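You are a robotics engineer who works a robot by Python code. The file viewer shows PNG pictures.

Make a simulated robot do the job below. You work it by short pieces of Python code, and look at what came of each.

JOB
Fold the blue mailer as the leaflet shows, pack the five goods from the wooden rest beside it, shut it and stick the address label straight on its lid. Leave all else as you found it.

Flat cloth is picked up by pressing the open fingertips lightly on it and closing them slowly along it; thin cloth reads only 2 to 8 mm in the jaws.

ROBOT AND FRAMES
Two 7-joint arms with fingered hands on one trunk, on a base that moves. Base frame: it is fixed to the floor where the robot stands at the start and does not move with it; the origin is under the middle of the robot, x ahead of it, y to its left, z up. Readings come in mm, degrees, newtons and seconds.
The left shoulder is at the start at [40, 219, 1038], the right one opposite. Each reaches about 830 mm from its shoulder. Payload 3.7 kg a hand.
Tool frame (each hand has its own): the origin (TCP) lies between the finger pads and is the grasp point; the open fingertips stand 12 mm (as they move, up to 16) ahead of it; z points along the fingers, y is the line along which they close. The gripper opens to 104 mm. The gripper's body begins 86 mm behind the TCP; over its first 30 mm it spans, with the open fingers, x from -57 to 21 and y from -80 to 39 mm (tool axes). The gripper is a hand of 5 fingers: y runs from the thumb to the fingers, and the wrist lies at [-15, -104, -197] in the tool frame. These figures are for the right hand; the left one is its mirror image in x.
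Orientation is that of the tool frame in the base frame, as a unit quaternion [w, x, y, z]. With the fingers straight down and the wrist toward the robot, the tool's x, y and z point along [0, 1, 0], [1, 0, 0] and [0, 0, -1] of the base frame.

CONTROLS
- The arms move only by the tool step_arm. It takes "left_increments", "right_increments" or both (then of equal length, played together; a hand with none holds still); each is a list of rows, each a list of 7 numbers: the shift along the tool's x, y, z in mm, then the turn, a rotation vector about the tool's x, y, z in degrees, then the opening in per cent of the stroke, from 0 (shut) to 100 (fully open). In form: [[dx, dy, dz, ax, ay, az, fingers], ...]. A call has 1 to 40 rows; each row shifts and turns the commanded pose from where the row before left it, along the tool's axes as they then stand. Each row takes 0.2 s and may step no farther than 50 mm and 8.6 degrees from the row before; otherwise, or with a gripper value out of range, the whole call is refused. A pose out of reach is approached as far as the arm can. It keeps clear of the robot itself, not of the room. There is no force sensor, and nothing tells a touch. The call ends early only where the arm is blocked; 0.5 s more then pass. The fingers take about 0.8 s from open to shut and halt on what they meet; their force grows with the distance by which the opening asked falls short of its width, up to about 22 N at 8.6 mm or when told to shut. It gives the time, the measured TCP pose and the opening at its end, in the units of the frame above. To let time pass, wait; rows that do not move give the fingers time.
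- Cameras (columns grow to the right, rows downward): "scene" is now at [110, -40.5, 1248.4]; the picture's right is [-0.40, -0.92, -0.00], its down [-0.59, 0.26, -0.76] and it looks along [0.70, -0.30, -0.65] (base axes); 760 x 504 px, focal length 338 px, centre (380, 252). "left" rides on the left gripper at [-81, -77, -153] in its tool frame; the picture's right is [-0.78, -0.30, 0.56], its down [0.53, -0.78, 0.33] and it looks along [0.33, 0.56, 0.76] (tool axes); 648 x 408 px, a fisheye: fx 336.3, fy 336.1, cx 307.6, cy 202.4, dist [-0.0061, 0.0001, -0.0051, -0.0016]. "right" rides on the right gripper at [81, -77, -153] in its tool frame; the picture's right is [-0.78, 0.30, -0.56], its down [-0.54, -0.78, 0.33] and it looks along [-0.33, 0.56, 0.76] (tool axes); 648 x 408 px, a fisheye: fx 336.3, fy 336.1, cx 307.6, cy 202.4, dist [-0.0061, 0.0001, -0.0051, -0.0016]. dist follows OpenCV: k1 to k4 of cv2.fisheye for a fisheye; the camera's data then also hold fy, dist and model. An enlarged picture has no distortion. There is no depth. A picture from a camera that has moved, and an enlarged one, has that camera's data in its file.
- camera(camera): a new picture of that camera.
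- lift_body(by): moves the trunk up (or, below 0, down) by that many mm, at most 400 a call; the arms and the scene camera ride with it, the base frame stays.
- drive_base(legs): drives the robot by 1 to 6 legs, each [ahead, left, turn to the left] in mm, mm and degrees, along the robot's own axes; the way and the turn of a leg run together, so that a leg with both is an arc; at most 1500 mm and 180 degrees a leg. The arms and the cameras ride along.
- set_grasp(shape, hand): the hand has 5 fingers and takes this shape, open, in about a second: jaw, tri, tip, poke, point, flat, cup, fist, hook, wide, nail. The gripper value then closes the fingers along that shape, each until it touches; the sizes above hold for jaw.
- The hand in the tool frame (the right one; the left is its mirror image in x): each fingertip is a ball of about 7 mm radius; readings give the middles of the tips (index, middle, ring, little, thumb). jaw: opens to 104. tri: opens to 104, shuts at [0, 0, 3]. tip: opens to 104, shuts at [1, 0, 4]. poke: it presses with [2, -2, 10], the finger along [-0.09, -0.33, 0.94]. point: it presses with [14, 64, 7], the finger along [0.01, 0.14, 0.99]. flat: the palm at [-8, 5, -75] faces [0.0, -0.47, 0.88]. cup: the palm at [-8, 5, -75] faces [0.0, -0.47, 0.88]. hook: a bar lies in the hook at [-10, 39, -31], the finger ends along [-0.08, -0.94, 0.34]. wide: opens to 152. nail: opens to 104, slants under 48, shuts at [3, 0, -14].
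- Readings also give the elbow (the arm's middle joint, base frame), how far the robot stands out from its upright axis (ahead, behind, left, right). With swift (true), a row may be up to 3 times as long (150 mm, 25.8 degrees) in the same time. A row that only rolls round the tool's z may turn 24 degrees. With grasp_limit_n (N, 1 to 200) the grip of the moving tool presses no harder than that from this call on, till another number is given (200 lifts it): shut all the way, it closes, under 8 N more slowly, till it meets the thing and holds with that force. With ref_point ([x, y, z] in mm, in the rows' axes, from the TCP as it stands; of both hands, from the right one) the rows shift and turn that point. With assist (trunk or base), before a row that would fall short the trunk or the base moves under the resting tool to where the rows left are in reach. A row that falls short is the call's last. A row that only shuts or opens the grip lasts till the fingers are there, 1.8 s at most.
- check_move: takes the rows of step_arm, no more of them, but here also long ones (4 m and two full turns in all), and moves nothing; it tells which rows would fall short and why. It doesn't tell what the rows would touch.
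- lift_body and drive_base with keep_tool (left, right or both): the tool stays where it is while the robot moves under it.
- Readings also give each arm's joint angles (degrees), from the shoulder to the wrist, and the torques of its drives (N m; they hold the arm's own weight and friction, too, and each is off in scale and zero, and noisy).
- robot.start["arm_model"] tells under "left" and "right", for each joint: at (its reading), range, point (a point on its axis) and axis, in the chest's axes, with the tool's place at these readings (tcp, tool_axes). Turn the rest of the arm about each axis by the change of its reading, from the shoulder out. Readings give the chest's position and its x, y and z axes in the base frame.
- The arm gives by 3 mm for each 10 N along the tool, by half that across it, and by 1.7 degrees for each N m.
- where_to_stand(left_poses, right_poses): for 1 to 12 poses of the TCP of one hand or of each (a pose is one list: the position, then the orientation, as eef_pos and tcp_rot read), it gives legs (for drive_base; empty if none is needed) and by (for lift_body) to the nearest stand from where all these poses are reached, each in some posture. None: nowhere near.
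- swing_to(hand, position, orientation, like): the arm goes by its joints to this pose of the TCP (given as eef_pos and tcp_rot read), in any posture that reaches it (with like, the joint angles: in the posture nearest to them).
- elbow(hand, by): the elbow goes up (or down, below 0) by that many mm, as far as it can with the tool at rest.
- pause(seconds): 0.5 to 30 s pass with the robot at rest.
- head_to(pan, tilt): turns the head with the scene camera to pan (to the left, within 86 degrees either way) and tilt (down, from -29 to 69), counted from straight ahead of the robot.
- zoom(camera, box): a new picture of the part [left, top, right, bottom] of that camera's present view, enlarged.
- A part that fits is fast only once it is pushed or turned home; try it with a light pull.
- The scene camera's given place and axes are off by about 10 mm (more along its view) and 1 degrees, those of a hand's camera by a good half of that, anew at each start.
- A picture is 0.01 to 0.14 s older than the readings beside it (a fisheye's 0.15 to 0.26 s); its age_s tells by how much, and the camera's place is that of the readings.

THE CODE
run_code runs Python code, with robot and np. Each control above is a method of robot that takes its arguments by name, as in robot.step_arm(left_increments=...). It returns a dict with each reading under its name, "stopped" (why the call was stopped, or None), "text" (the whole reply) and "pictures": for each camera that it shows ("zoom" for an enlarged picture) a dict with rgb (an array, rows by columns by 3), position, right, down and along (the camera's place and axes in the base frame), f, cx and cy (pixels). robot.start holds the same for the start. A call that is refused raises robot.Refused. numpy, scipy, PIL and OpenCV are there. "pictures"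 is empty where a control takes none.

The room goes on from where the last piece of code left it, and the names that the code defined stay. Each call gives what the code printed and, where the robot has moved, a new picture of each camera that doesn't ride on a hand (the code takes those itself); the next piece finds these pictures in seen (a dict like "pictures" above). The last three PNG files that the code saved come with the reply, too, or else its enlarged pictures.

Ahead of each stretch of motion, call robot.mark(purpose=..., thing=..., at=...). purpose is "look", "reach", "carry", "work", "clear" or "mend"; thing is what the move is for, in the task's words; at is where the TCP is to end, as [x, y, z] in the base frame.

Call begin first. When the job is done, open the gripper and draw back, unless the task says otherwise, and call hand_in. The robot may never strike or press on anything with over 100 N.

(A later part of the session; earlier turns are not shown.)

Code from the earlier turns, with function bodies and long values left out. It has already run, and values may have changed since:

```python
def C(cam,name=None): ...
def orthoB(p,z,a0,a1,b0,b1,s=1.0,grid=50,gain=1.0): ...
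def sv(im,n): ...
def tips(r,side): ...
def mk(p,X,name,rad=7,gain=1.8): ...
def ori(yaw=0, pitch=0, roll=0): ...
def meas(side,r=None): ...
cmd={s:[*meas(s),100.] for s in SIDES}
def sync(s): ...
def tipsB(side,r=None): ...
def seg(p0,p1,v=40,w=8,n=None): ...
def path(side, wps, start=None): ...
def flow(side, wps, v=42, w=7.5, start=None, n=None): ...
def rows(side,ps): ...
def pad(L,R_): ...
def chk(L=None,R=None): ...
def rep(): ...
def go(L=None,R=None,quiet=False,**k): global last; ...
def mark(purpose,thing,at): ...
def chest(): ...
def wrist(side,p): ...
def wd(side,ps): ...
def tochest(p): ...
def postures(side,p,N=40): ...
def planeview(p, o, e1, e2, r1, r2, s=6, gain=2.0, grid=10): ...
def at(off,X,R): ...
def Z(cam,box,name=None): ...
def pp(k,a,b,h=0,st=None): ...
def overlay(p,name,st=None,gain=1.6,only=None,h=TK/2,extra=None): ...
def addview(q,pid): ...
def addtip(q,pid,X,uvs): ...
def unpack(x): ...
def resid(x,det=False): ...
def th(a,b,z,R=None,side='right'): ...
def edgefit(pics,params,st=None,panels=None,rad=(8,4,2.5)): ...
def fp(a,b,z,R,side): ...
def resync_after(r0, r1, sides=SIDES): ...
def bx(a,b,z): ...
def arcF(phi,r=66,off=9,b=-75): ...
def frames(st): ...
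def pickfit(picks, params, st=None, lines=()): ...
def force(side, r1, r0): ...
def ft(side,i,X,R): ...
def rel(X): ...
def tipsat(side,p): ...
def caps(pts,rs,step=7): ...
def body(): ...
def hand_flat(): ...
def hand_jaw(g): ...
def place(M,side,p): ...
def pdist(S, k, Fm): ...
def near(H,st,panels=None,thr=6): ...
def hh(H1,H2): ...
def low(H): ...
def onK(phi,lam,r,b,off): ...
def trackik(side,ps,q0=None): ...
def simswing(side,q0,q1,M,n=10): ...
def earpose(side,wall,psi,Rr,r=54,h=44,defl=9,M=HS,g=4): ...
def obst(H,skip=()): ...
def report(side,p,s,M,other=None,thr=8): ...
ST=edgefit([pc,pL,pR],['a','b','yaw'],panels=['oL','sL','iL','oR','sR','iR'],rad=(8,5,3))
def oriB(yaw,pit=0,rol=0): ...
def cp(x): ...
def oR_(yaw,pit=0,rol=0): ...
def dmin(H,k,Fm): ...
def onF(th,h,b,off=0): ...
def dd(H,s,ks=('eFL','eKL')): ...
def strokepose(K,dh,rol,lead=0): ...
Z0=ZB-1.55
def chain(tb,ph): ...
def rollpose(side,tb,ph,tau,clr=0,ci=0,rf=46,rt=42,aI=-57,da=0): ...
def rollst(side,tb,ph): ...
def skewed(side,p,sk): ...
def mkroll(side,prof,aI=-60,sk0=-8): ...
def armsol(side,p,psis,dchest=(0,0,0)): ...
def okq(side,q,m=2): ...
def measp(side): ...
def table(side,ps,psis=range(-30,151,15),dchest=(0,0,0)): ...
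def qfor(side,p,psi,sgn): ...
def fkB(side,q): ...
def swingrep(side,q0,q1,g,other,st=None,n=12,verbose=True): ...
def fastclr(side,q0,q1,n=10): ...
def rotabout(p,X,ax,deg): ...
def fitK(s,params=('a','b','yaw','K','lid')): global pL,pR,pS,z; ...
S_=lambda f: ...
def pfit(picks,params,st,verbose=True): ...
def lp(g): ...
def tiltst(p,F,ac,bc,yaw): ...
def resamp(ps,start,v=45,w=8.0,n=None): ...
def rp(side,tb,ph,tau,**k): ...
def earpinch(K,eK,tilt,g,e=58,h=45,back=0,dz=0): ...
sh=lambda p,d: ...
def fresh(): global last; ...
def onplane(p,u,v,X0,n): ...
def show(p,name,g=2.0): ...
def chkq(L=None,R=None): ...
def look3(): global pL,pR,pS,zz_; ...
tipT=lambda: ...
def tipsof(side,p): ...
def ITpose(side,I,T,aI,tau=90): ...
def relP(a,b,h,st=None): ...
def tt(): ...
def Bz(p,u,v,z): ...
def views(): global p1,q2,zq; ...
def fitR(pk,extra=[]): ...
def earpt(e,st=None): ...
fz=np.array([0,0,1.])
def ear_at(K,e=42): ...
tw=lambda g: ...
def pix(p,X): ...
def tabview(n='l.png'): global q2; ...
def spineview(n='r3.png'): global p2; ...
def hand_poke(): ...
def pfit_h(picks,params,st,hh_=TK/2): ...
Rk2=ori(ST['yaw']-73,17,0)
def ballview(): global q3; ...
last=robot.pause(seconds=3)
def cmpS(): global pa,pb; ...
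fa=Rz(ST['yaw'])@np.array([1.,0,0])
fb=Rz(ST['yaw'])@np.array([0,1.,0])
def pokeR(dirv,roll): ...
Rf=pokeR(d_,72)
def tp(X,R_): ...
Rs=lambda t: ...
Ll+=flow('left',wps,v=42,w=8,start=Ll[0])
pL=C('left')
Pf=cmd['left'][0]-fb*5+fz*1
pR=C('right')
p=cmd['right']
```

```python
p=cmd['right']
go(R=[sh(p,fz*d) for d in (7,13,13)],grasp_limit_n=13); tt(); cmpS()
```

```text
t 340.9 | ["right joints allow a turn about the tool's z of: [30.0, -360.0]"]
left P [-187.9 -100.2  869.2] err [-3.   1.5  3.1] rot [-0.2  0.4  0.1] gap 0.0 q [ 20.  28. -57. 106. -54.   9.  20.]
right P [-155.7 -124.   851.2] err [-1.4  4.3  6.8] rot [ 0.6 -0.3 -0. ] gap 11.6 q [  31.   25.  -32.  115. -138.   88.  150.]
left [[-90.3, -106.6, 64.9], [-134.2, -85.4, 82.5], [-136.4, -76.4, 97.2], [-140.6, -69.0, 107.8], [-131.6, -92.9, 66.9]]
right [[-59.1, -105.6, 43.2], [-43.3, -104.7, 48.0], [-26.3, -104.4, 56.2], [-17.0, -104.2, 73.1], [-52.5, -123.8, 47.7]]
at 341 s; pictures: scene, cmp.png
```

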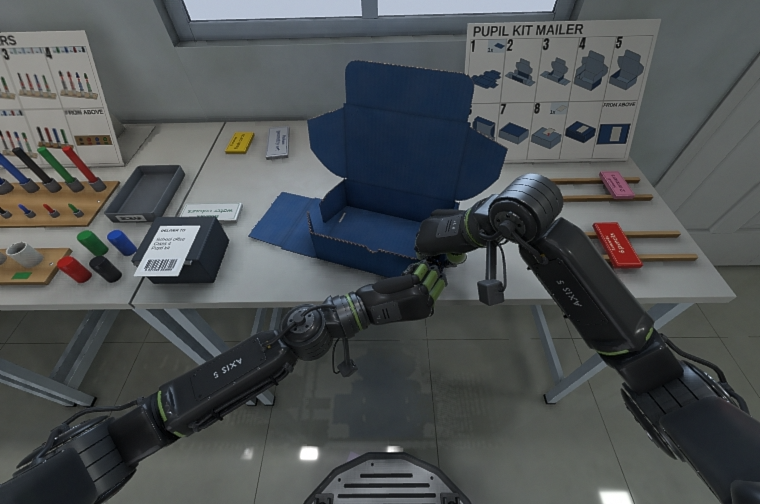

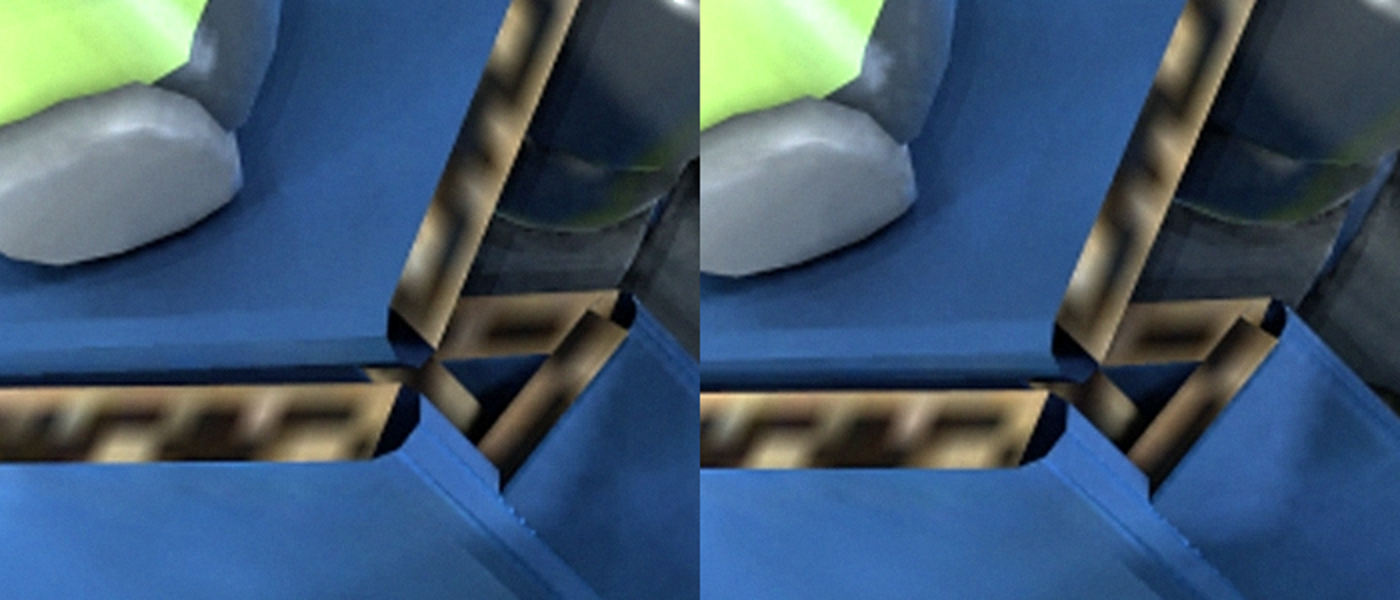

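```python
p=cmd['right']
go(R=[sh(p,-fz*d) for d in (4,8)]); tt(); cmpS()
zq=Z('scene',[400,200,460,280]); show(zq,'z.png',3.2)
```

```text
t 341.7 | ["right joints allow a turn about the tool's z of: [30.0, -220.0]"]
left P [-188.3 -100.4  869.4] err [-3.5  1.3  3.3] rot [-0.2  0.4  0.1] gap 0.0 q [ 20.  28. -57. 106. -54.   9.  20.]
right P [-156.8 -124.   851.5] err [-2.5  4.4 15.1] rot [ 0.8 -0.9 -0.1] gap 11.7 q [  30.   25.  -32.  115. -138.   87.  149.]
left [[-90.0, -105.4, 65.4], [-134.6, -85.7, 82.7], [-136.8, -76.7, 97.4], [-141.0, -69.3, 108.0], [-132.0, -93.3, 67.1]]
right [[-60.1, -105.9, 43.5], [-44.4, -105.0, 48.5], [-28.0, -105.1, 57.1], [-18.4, -102.4, 74.1], [-53.6, -124.1, 48.0]]
at 342 s; pictures: scene, cmp.png, z.png
```

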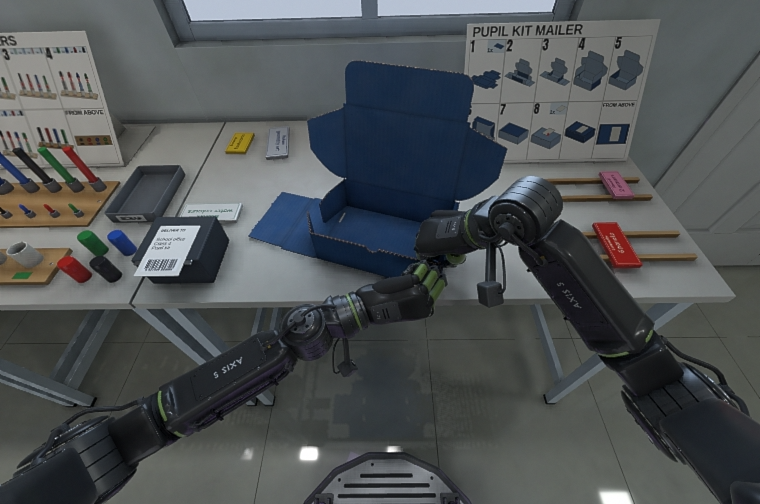

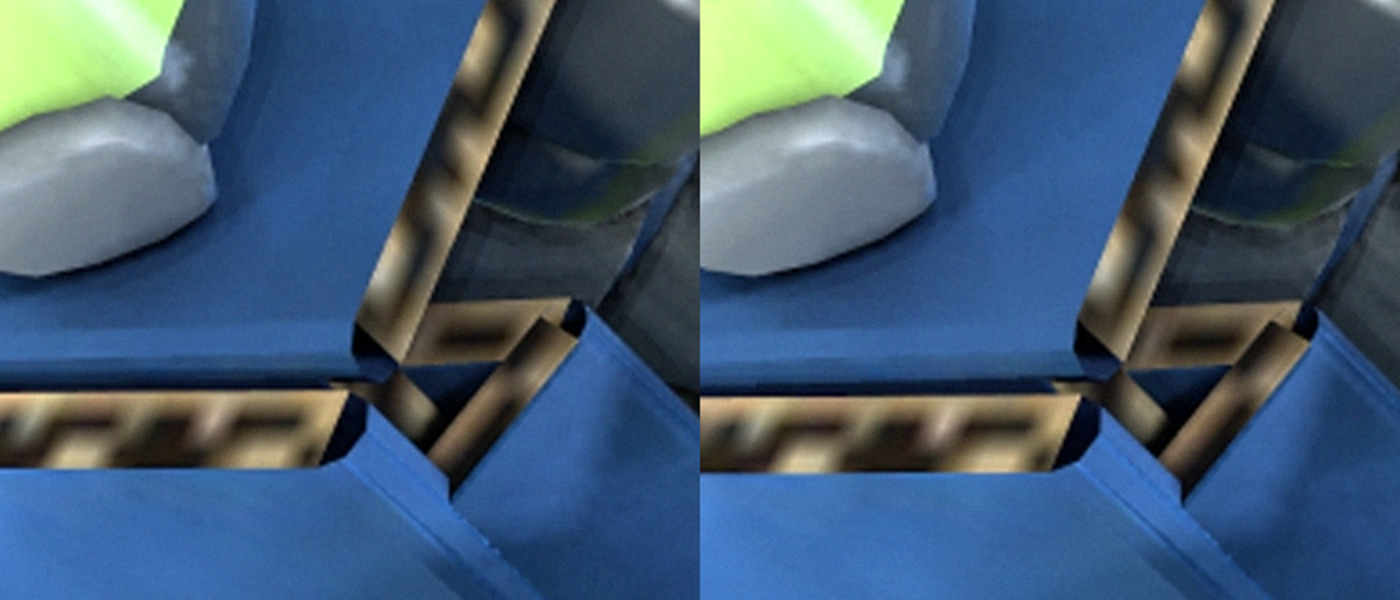

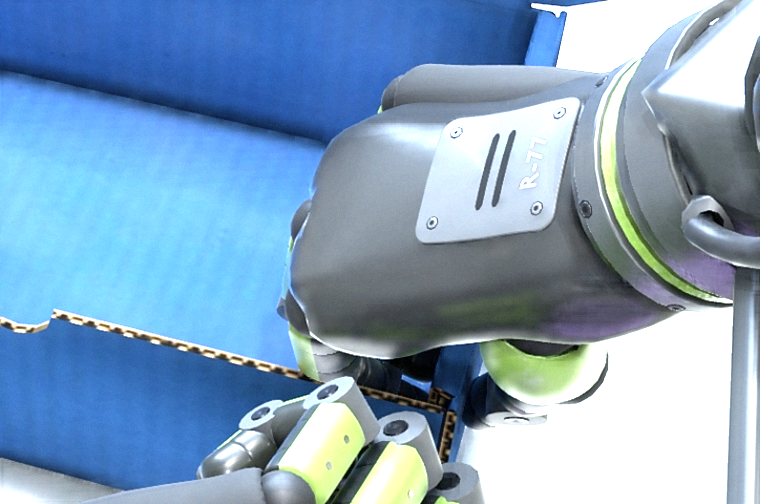

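```python
zq=Z('scene',[425,180,475,215]); show(zq,'z.png',2.6)
zq2=Z('scene',[290,165,400,265]); show(zq2,'z2.png',2.4)
```

```text
at 342 s; pictures: z.png, z2.png
```

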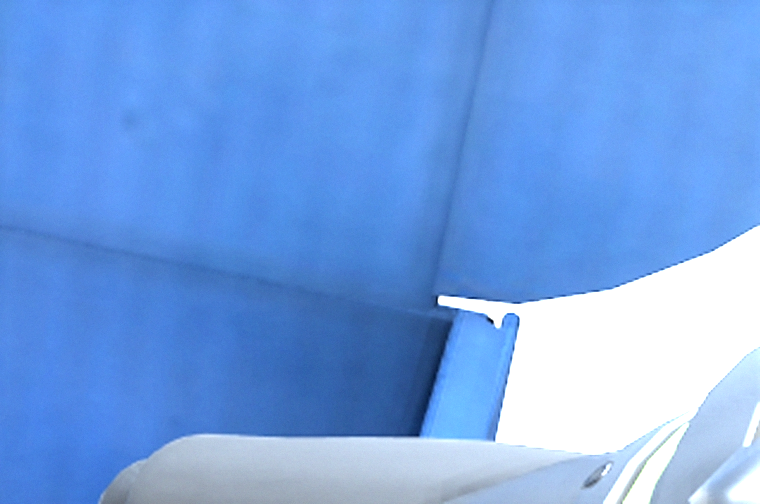

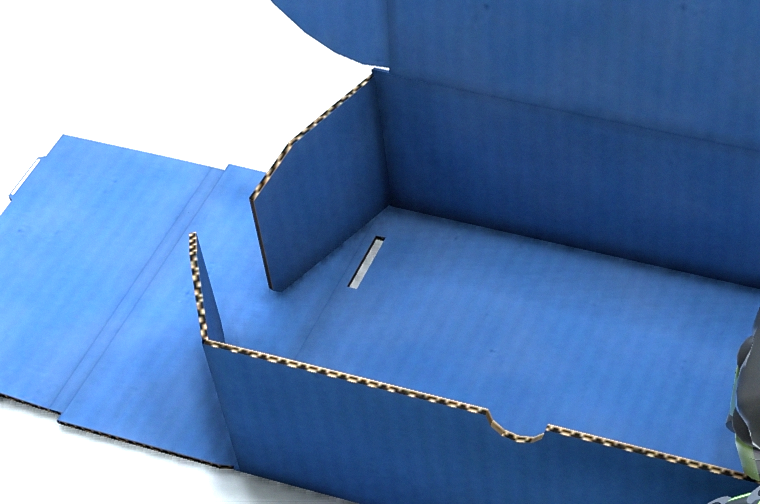

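```python
p=cmd['right']
go(R=[sh(p,fz*4),sh(p,fz*5)],grasp_limit_n=200,quiet=True); print(last['right_finger_gap'])
wps=[tp(bx(-114,-92,Z0+68),Rs(0.97)),tp(bx(-112,-45,Z0+94),Rs(0.78)),tp(bx(-55,-15,Z0+118),Rs(0.45))]
p0=cmd['left']
Ll=[sh(p0,-fa*14)]; Ll+=flow('left',wps,v=42,w=8,start=Ll[0])
print(len(Ll),chkq(L=Ll))
mark('reach','top fold of the right wall (press the tabs home)',bx(27,-112,Z0+95))
go(L=Ll); tt(); cmpS()
pL=C('left'); show(pL,'l.png',2.4)
```

```text
10.4
7 check 7 : every row is in reach
t 345.0 | ["left joints allow a turn about the tool's z of: [250.0, -170.0]"]
left P [-121.6  -21.3  923.3] err [2.7 1.4 0.9] rot [-0.3  0.3 -0.1] gap 0.0 q [  90.   41. -110.  102.  -17.   12.   63.]
right P [-155.9 -125.2  850. ] err [-1.6  3.2  8.6] rot [ 0.4 -0.6  0.3] gap 9.8 q [  30.   26.  -32.  115. -138.   88.  149.]
left [[-53.6, -9.3, 118.4], [-75.0, 12.2, 160.3], [-66.6, 20.9, 172.7], [-62.4, 28.3, 183.4], [-83.5, 4.9, 146.9]]
right [[-57.6, -106.7, 42.3], [-41.6, -107.0, 46.8], [-26.4, -105.8, 55.7], [-17.2, -102.8, 72.4], [-52.0, -124.0, 47.6]]
at 345 s; pictures: scene, cmp.png, l.png
```

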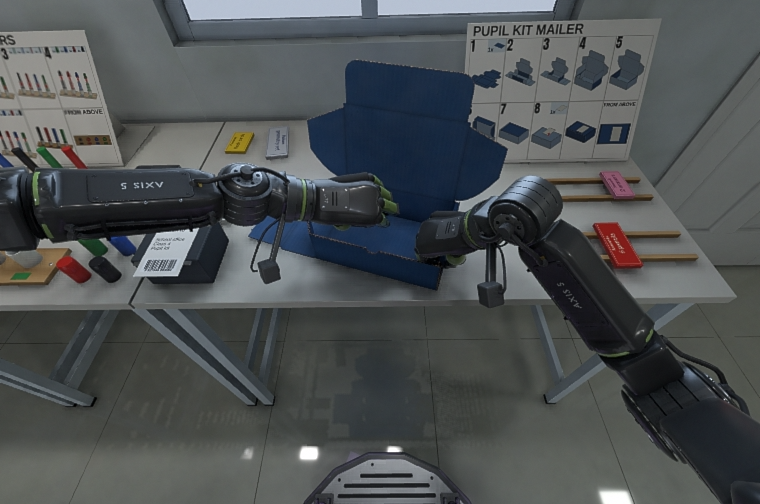

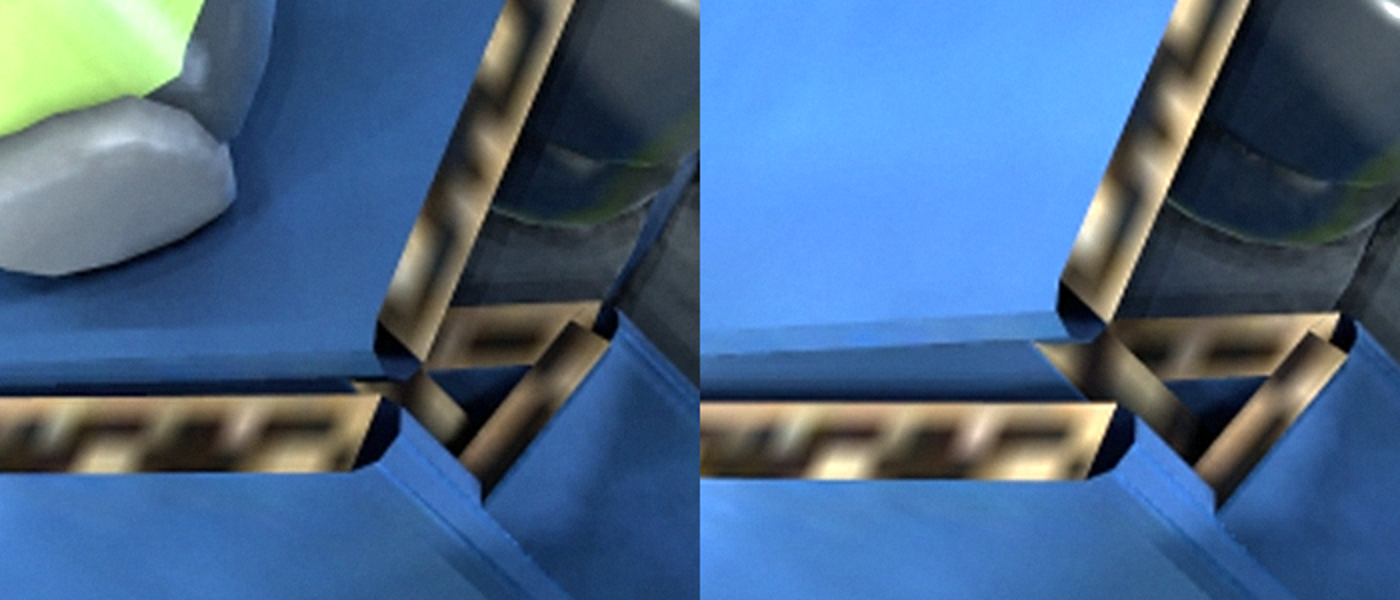

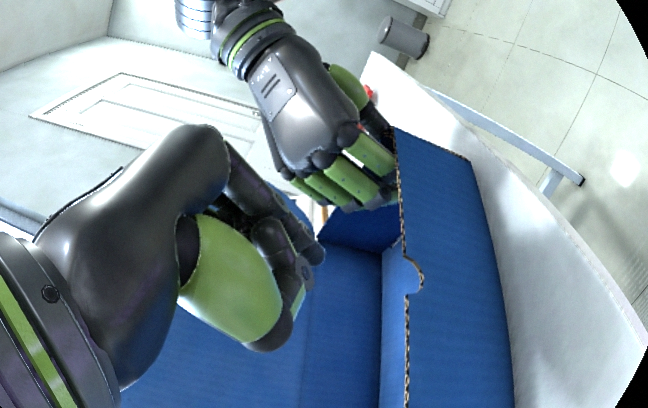

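```python
wps=[tp(bx(8,-45,Z0+115),Rs(0.15)),tp(bx(20,-98,Z0+102),Rk2),tp(bx(22,-109.5,Z0+92),Rk2)]
Ll=flow('left',wps,v=42,w=8)
print(len(Ll),chkq(L=Ll))
go(L=Ll); tt(); cmpS(); print(np.array(last['left_fingertips'][0]))
ballview(); q2=Z('left',[315,285,405,350]); show(q2,'l.png',4.5)
```

```text
5 check 5 : every row is in reach
t 347.1 | ["left joints allow a turn about the tool's z of: [20.0, -120.0]"]
left P [ -77.9 -136.7  897.9] err [2.  0.6 1.3] rot [-0.1  0.1  0.1] gap 0.0 q [  94.    3. -122.   53.   -6.   45.   94.]
right P [-155.7 -125.3  850.2] err [-1.4  3.   8.8] rot [ 0.4 -0.6  0.3] gap 9.3 q [  30.   26.  -32.  115. -138.   88.  150.]
left [[23.0, -104.7, 93.3], [29.0, -83.3, 139.9], [43.1, -75.1, 145.7], [52.7, -68.2, 152.3], [14.1, -90.1, 133.4]]
right [[-57.3, -106.7, 42.7], [-41.3, -107.1, 47.0], [-26.1, -105.9, 55.9], [-16.9, -102.9, 72.6], [-51.7, -124.1, 47.8]]
[-1.5  0.3  2.6]
at 347 s; pictures: scene, cmp.png, l2.png, l.png
```

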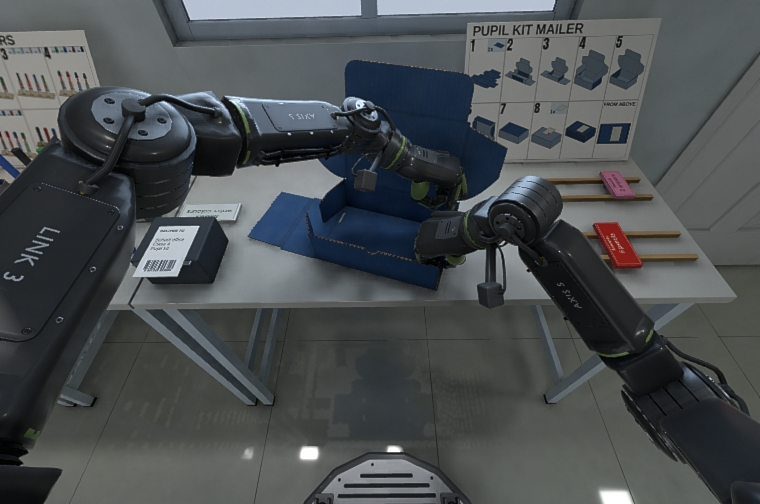

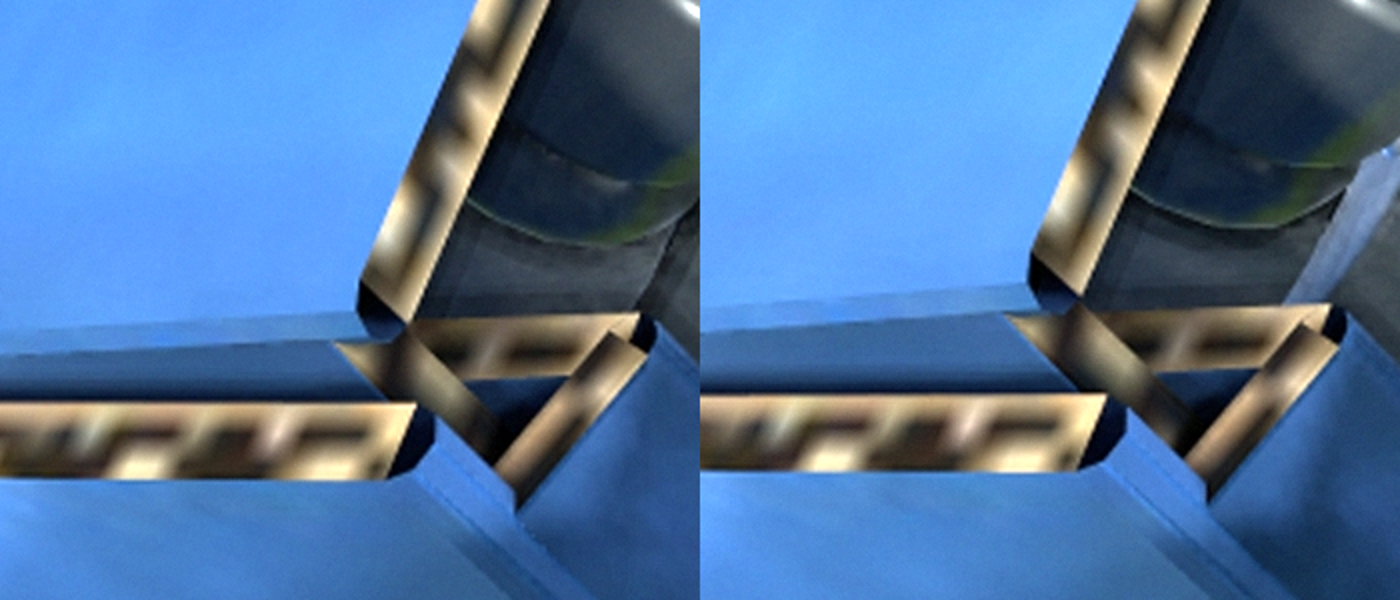

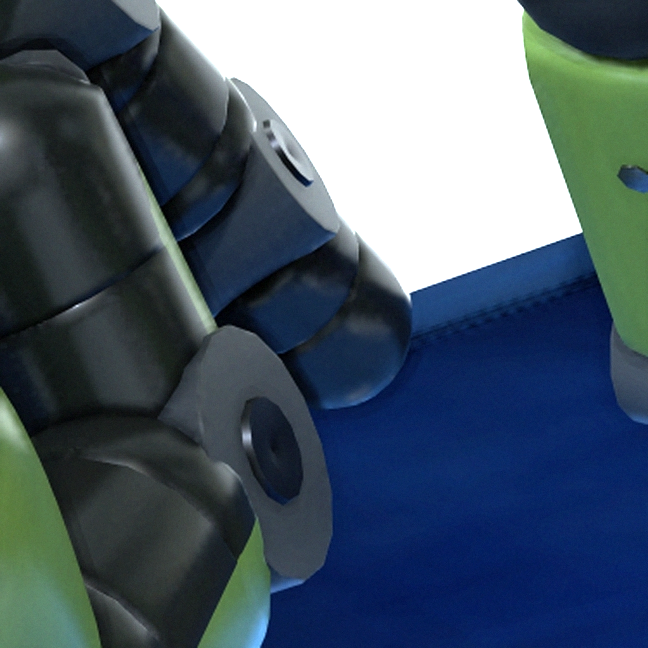

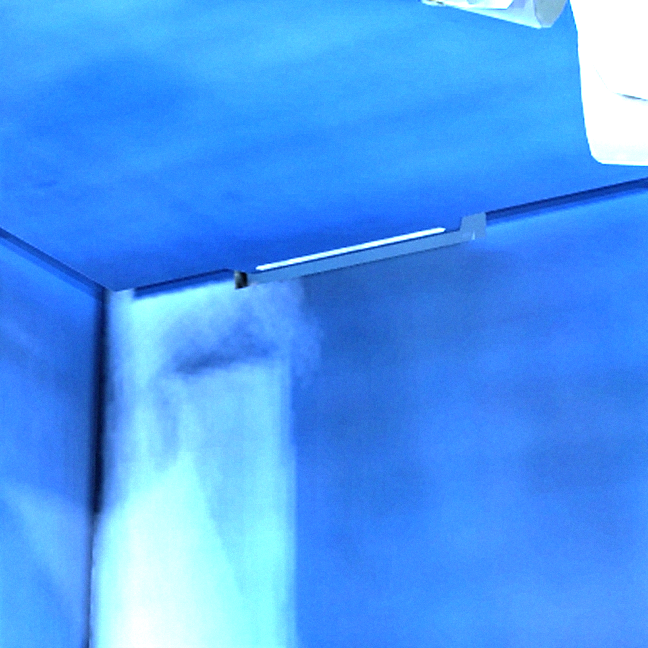

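```python
Pk=cmd['left'][0]-fb*3.6+fa*1
p=cmd['right']
mark('work','top fold of the right wall (press the tabs home)',Pk-fz*20)
go(L=[(Pk-fz*d,Rk2,100) for d in (2,7,14,20)],R=[sh(p,fz*2),sh(p,fz*2),sh(p,-fz*1),sh(p,-fz*4)],grasp_limit_n=14); tt(); cmpS(); print(np.array(last['left_fingertips'][0]))
ballview(); q2=Z('left',[315,285,405,350]); show(q2,'l.png',4.5)
```

```text
t 348.3 | ["left joints allow a turn about the tool's z of: [20.0, -130.0]", "right joints allow a turn about the tool's z of: [30.0, -110.0]"]
left P [ -78.1 -140.7  890.4] err [ 1.9  0.3 13.8] rot [-0.8 -0.1  0.3] gap 0.0 q [  92.    2. -121.   52.   -6.   45.   92.]
right P [-155.5 -123.7  848.4] err [-1.2  4.7 11. ] rot [ 0.4 -0.9  0.2] gap 10.6 q [  30.   25.  -32.  115. -138.   87.  149.]
left [[22.0, -107.6, 86.5], [29.6, -86.8, 132.2], [43.7, -78.5, 138.1], [53.2, -71.4, 144.6], [14.9, -93.7, 125.7]]
right [[-57.6, -106.0, 40.8], [-41.6, -104.2, 47.1], [-28.2, -104.8, 53.7], [-17.4, -101.3, 71.0], [-51.6, -123.6, 45.3]]
[-3.2 -1.   1.4]
at 348 s; pictures: scene, cmp.png, l2.png, l.png
```

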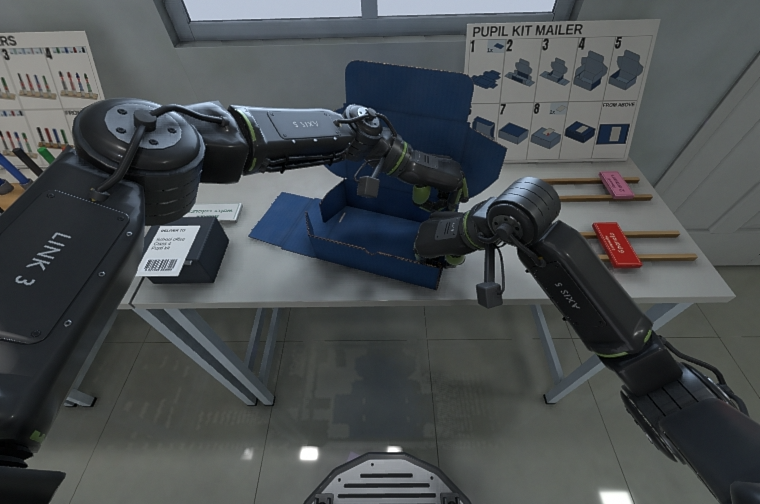

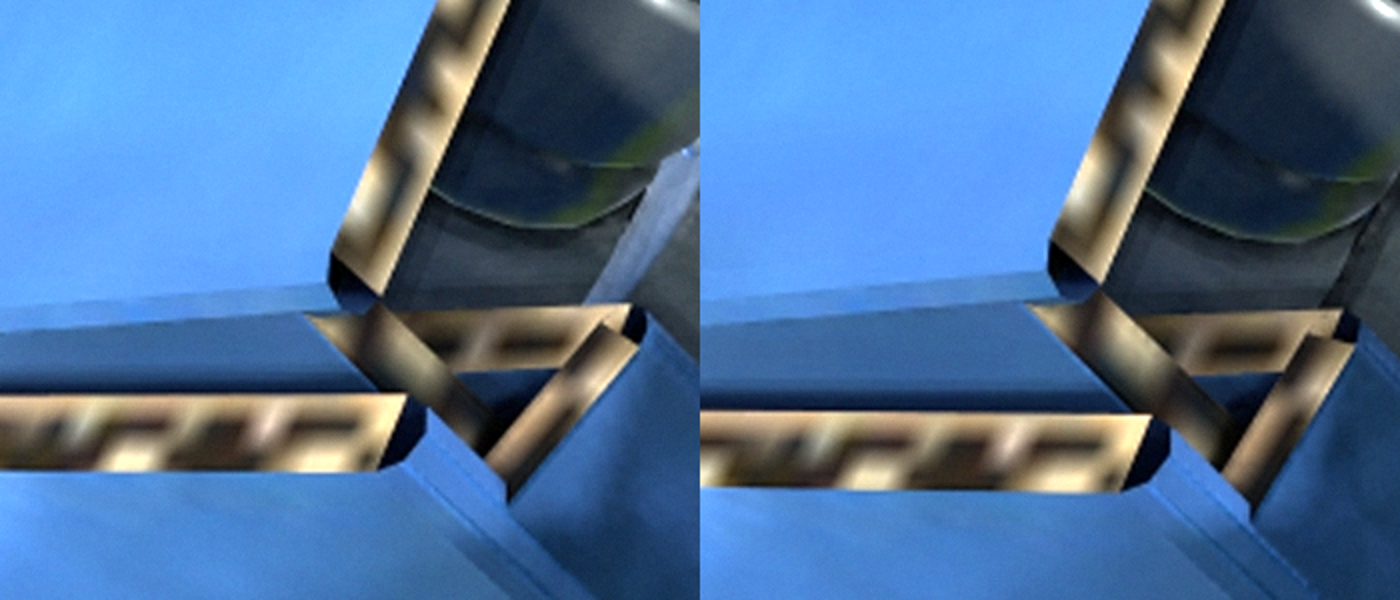

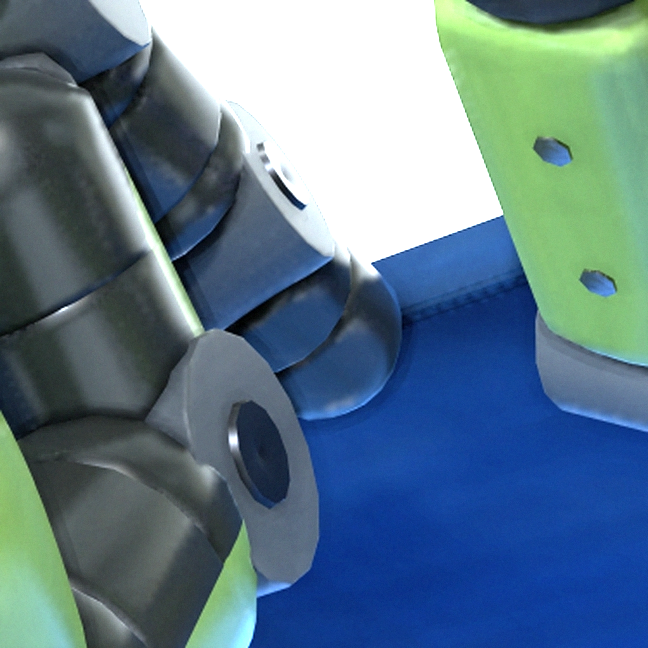

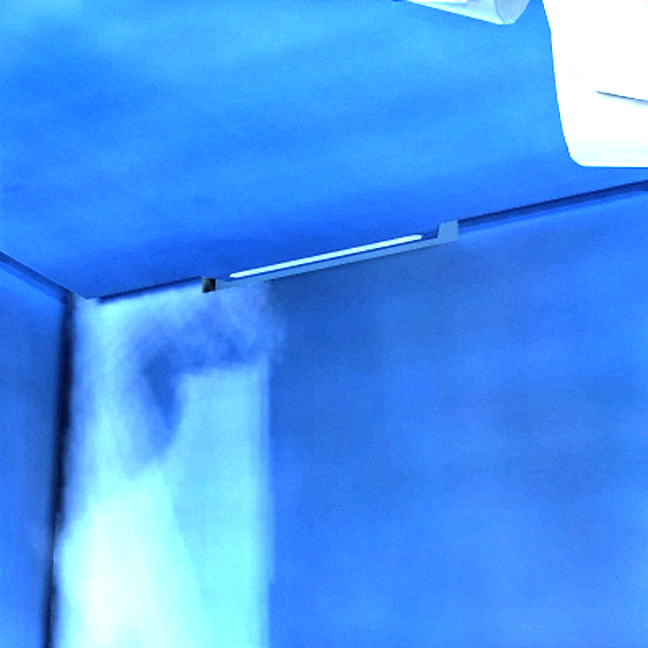

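```python
p=cmd['right']
go(L=[(Pk-fz*d-fb*0.3,Rk2,100) for d in (24,27.5)],R=[sh(p,-fz*2+fb*0.5),sh(p,-fz*4+fb*1)]); tt(); cmpS(); print(np.array(last['left_fingertips'][0]))
ballview(); q2=Z('left',[315,285,405,350]); show(q2,'l.png',4.5)
```

```text
t 349.2 | ["left joints allow a turn about the tool's z of: [20.0, -130.0]", "right joints allow a turn about the tool's z of: [20.0, -110.0]"]
left P [ -77.5 -141.3  890.7] err [ 2.6  0.  21.6] rot [-1.4 -0.1  0.6] gap 0.0 q [  92.    2. -121.   51.   -6.   45.   92.]
right P [-154.8 -122.8  847. ] err [-0.9  4.6 13.6] rot [ 0.4 -1.1  0.1] gap 10.5 q [  30.   25.  -32.  114. -138.   86.  149.]
left [[22.3, -106.1, 86.5], [30.1, -86.7, 132.4], [44.1, -78.3, 138.1], [53.6, -71.1, 144.7], [15.6, -93.1, 126.2]]
right [[-57.2, -104.9, 39.4], [-40.9, -104.1, 45.8], [-27.8, -103.8, 52.4], [-17.1, -100.4, 69.7], [-50.3, -123.9, 44.8]]
[-3.2 -2.9  1.1]
at 349 s; pictures: scene, cmp.png, l2.png, l.png
```

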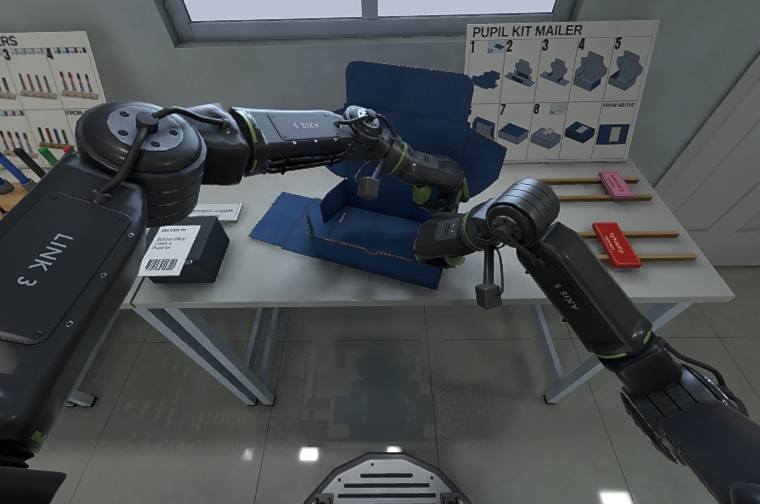

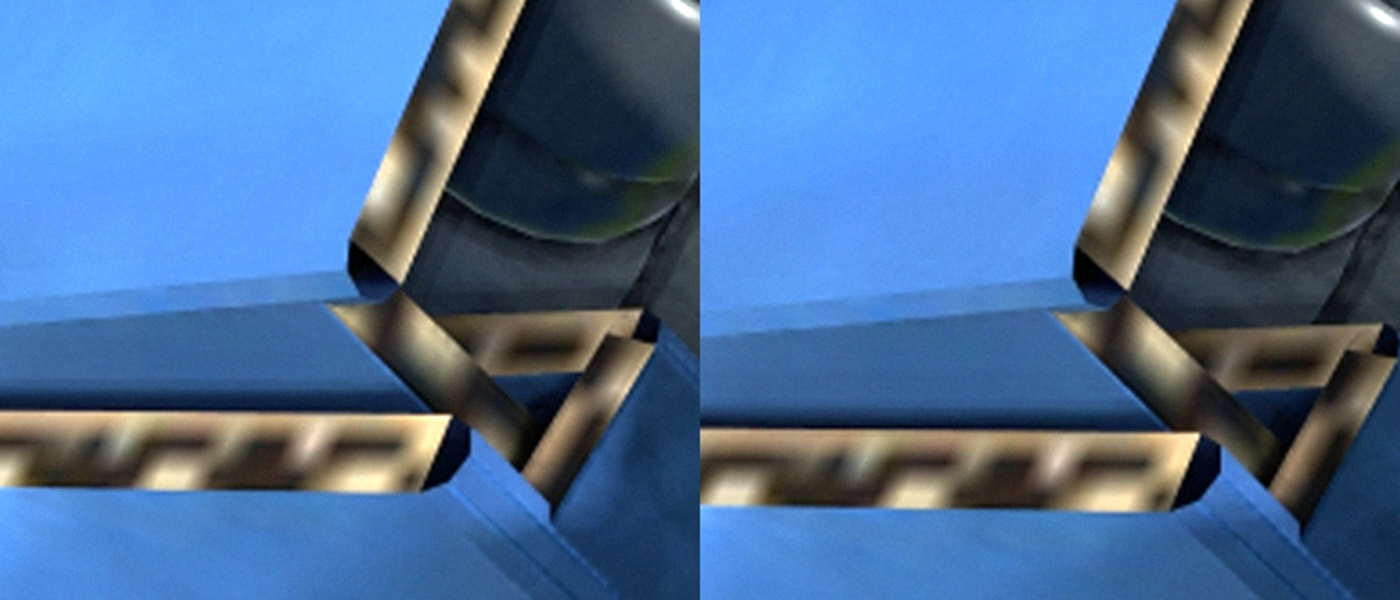

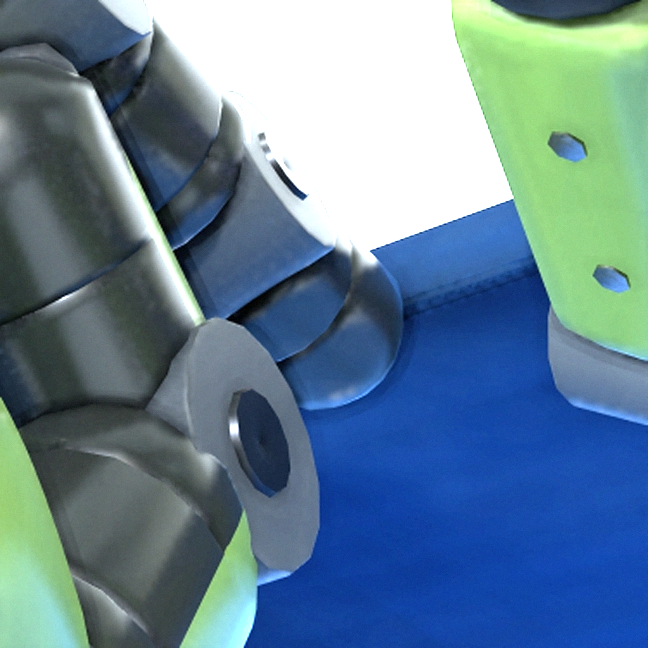

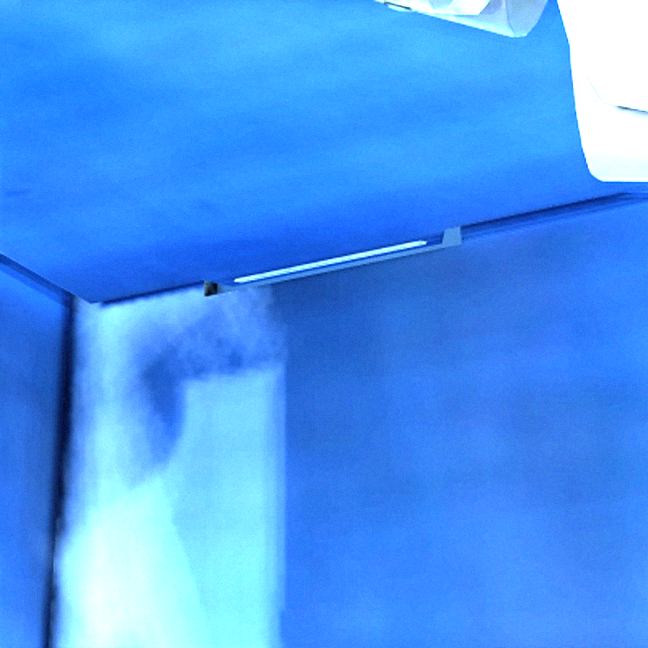

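```python
p=cmd['right']
mark('clear','right wall of the mailer',p[0]+fz*11)
go(R=[sh(p,fz*7+fb*1),sh(p,fz*11+fb*2),(p[0]+fz*11+fb*2,p[1],25)],grasp_limit_n=200); tt(); cmpS()
q2=Z('left',[315,285,405,350]); show(q2,'l.png',4.5)
```

```text
t 351.6 | ["right joints allow a turn about the tool's z of: [30.0, -110.0]"]
left P [ -80.8 -142.1  888.1] err [-0.7 -0.8 19. ] rot [-1.6  0.3  0. ] gap 0.0 q [  92.    2. -120.   52.   -6.   45.   92.]
right P [-153.5 -124.4  846. ] err [-0.2  1.1  1.6] rot [ 0.  -0.1  0. ] gap 26.8 q [  31.   25.  -32.  114. -138.   88.  149.]
left [[24.1, -118.9, 84.1], [27.6, -88.3, 129.6], [41.8, -80.0, 135.3], [51.3, -72.9, 141.7], [13.6, -95.7, 123.8]]
right [[-55.5, -96.8, 36.2], [-39.7, -95.5, 41.7], [-24.7, -94.4, 50.6], [-15.2, -90.7, 65.9], [-50.0, -137.2, 43.8]]
at 352 s; pictures: scene, cmp.png, l.png
```

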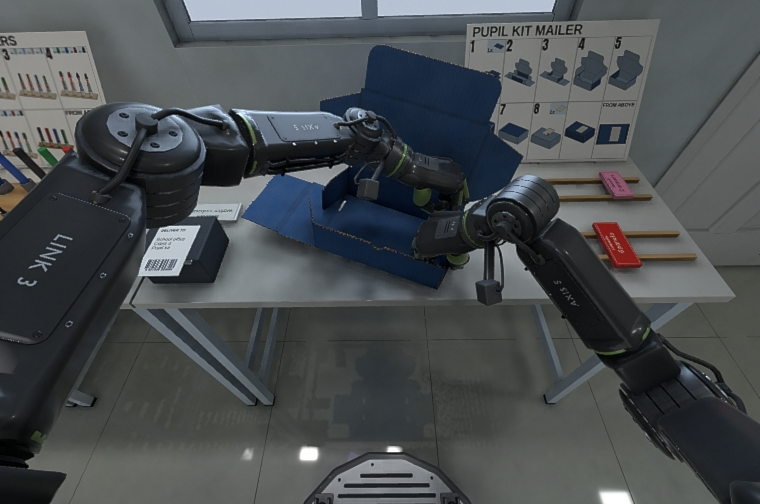

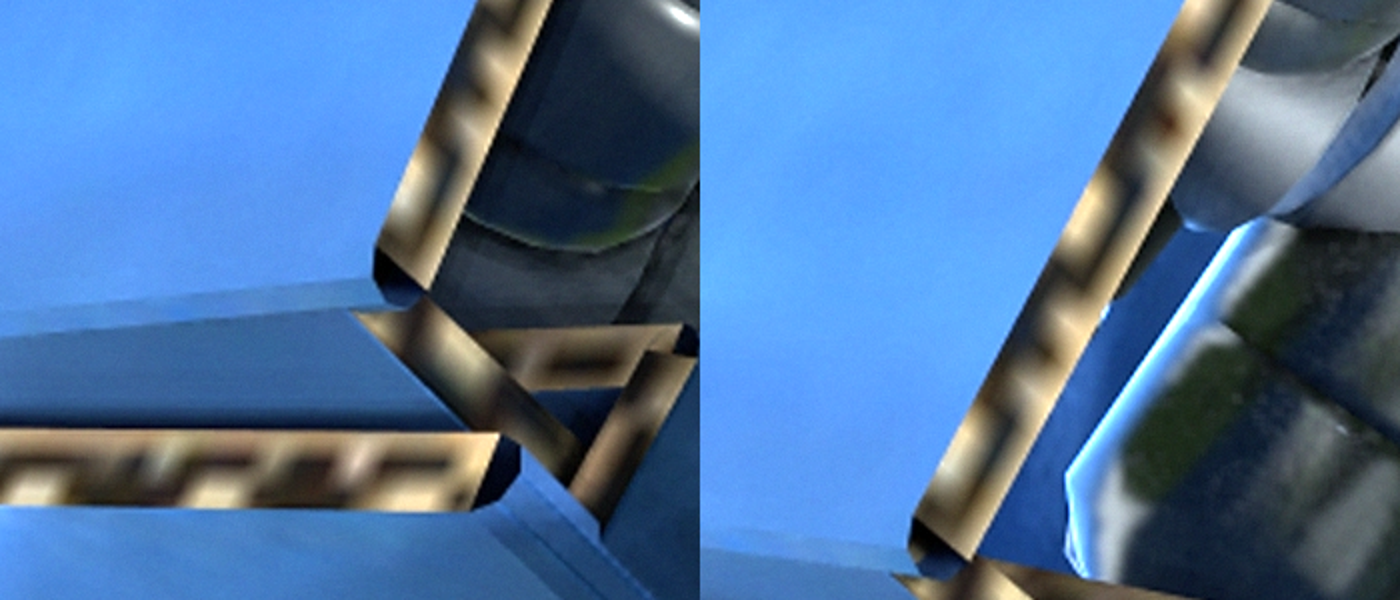

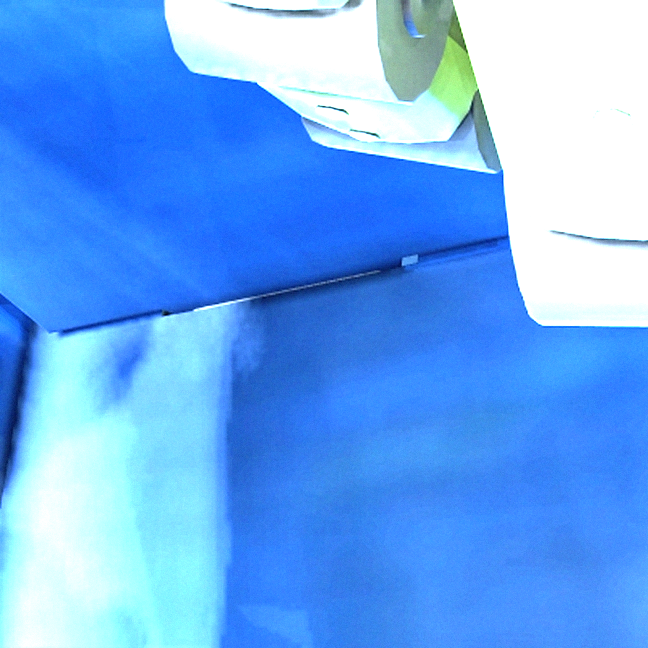

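```python
p=cmd['left']
mark('clear','top fold of the right wall',p[0]+fz*32)
go(L=[sh(p,fz*d+fb*e) for d,e in ((4,1),(8,2),(12,3),(15,3),(18,3),(22,3),(30,3))]); tt()
spineview(); q2=Z('left',[315,275,405,345]); show(q2,'l.png',4.5); ballview()
```

```text
t 354.3 | ["left joints allow a turn about the tool's z of: [20.0, -120.0]"]
left P [ -78.6 -139.6  902.6] err [ 0.6 -1.1  3.5] rot [-0.2  0.1  0.1] gap 0.0 q [  94.    3. -121.   54.   -6.   45.   94.]
right P [-153.4 -124.6  845.6] err [-0.   0.9  1.2] rot [0.2 0.1 0. ] gap 26.8 q [  31.   25.  -32.  114. -138.   88.  149.]
left [[21.4, -106.1, 97.4], [29.2, -86.3, 144.6], [43.3, -78.1, 150.4], [52.9, -71.1, 156.9], [15.1, -93.5, 138.7]]
right [[-55.3, -97.0, 35.8], [-39.6, -95.6, 41.3], [-24.4, -94.5, 50.1], [-14.9, -90.8, 65.4], [-49.9, -137.3, 43.4]]
at 354 s; pictures: scene, r3.png, l.png, l2.png
```

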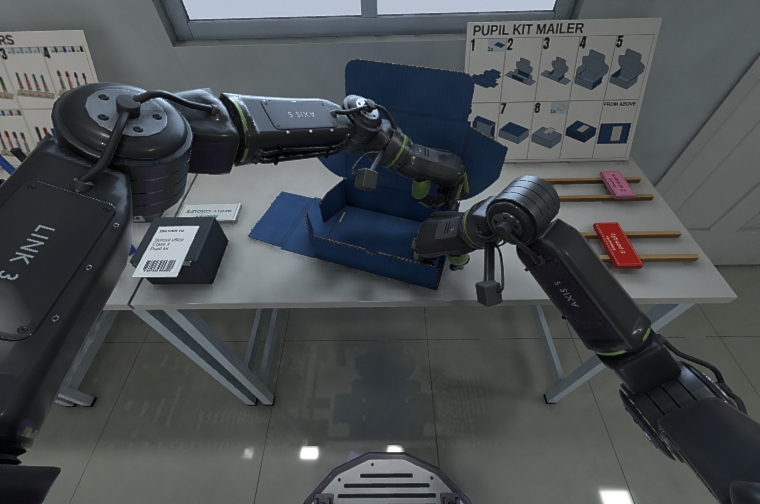

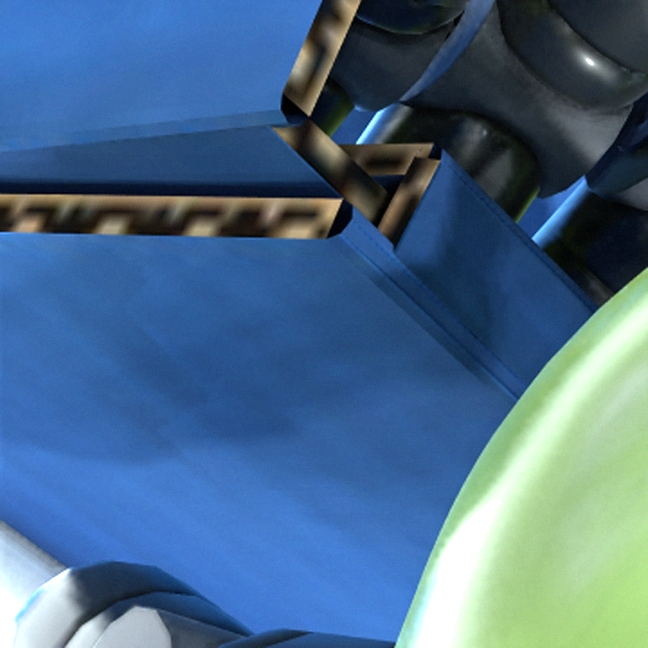

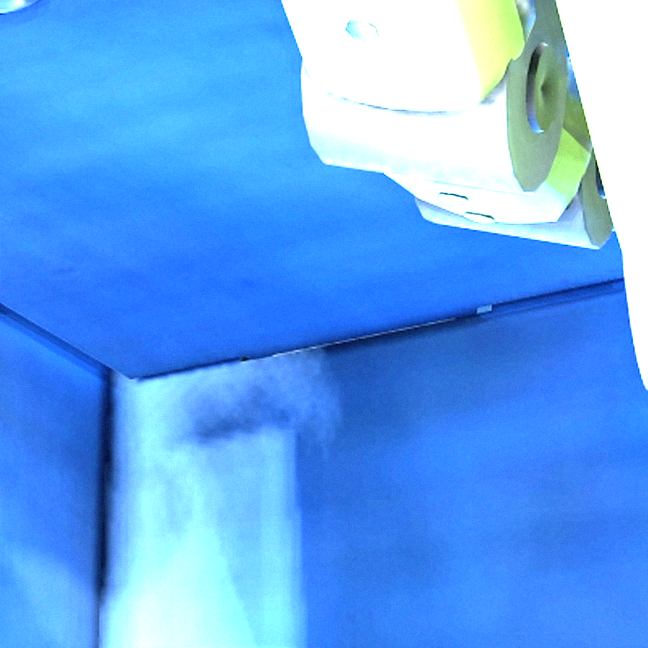

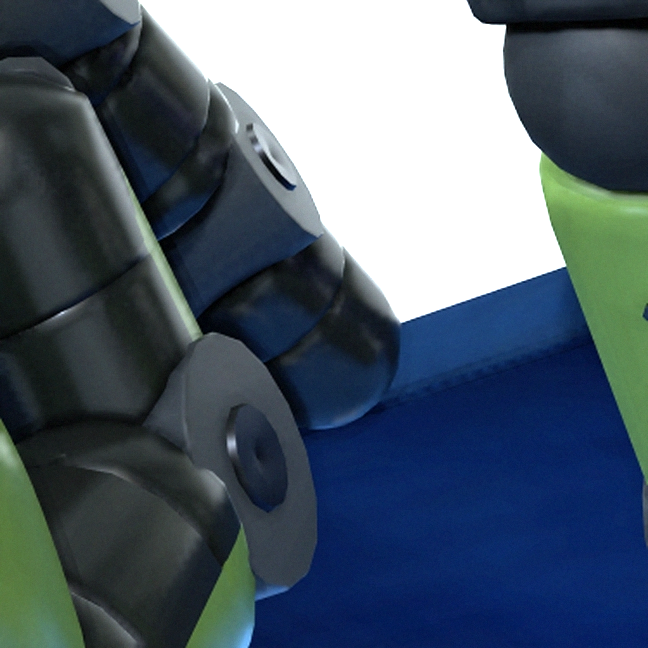

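```python
zz_=Z('scene',[230,30,630,330])
st_=dict(ST); st_.update(K=86,F=84,lid=-8,sR=85,iR=95)
s3=edgefit([zz_],['a','b','yaw','K','lid'],st_,panels=['K','lid','tuck','dL','dR','oL','iL','sL','F'],rad=(8,4,2.5))
overlay(zz_,'z.png',s3,1.5)
```

```text
{'a': -67.0, 'b': -23.7, 'yaw': -19.8, 'K': 88.0, 'lid': -8.9} [140] res 0.6
at 354 s; pictures: z.png
```

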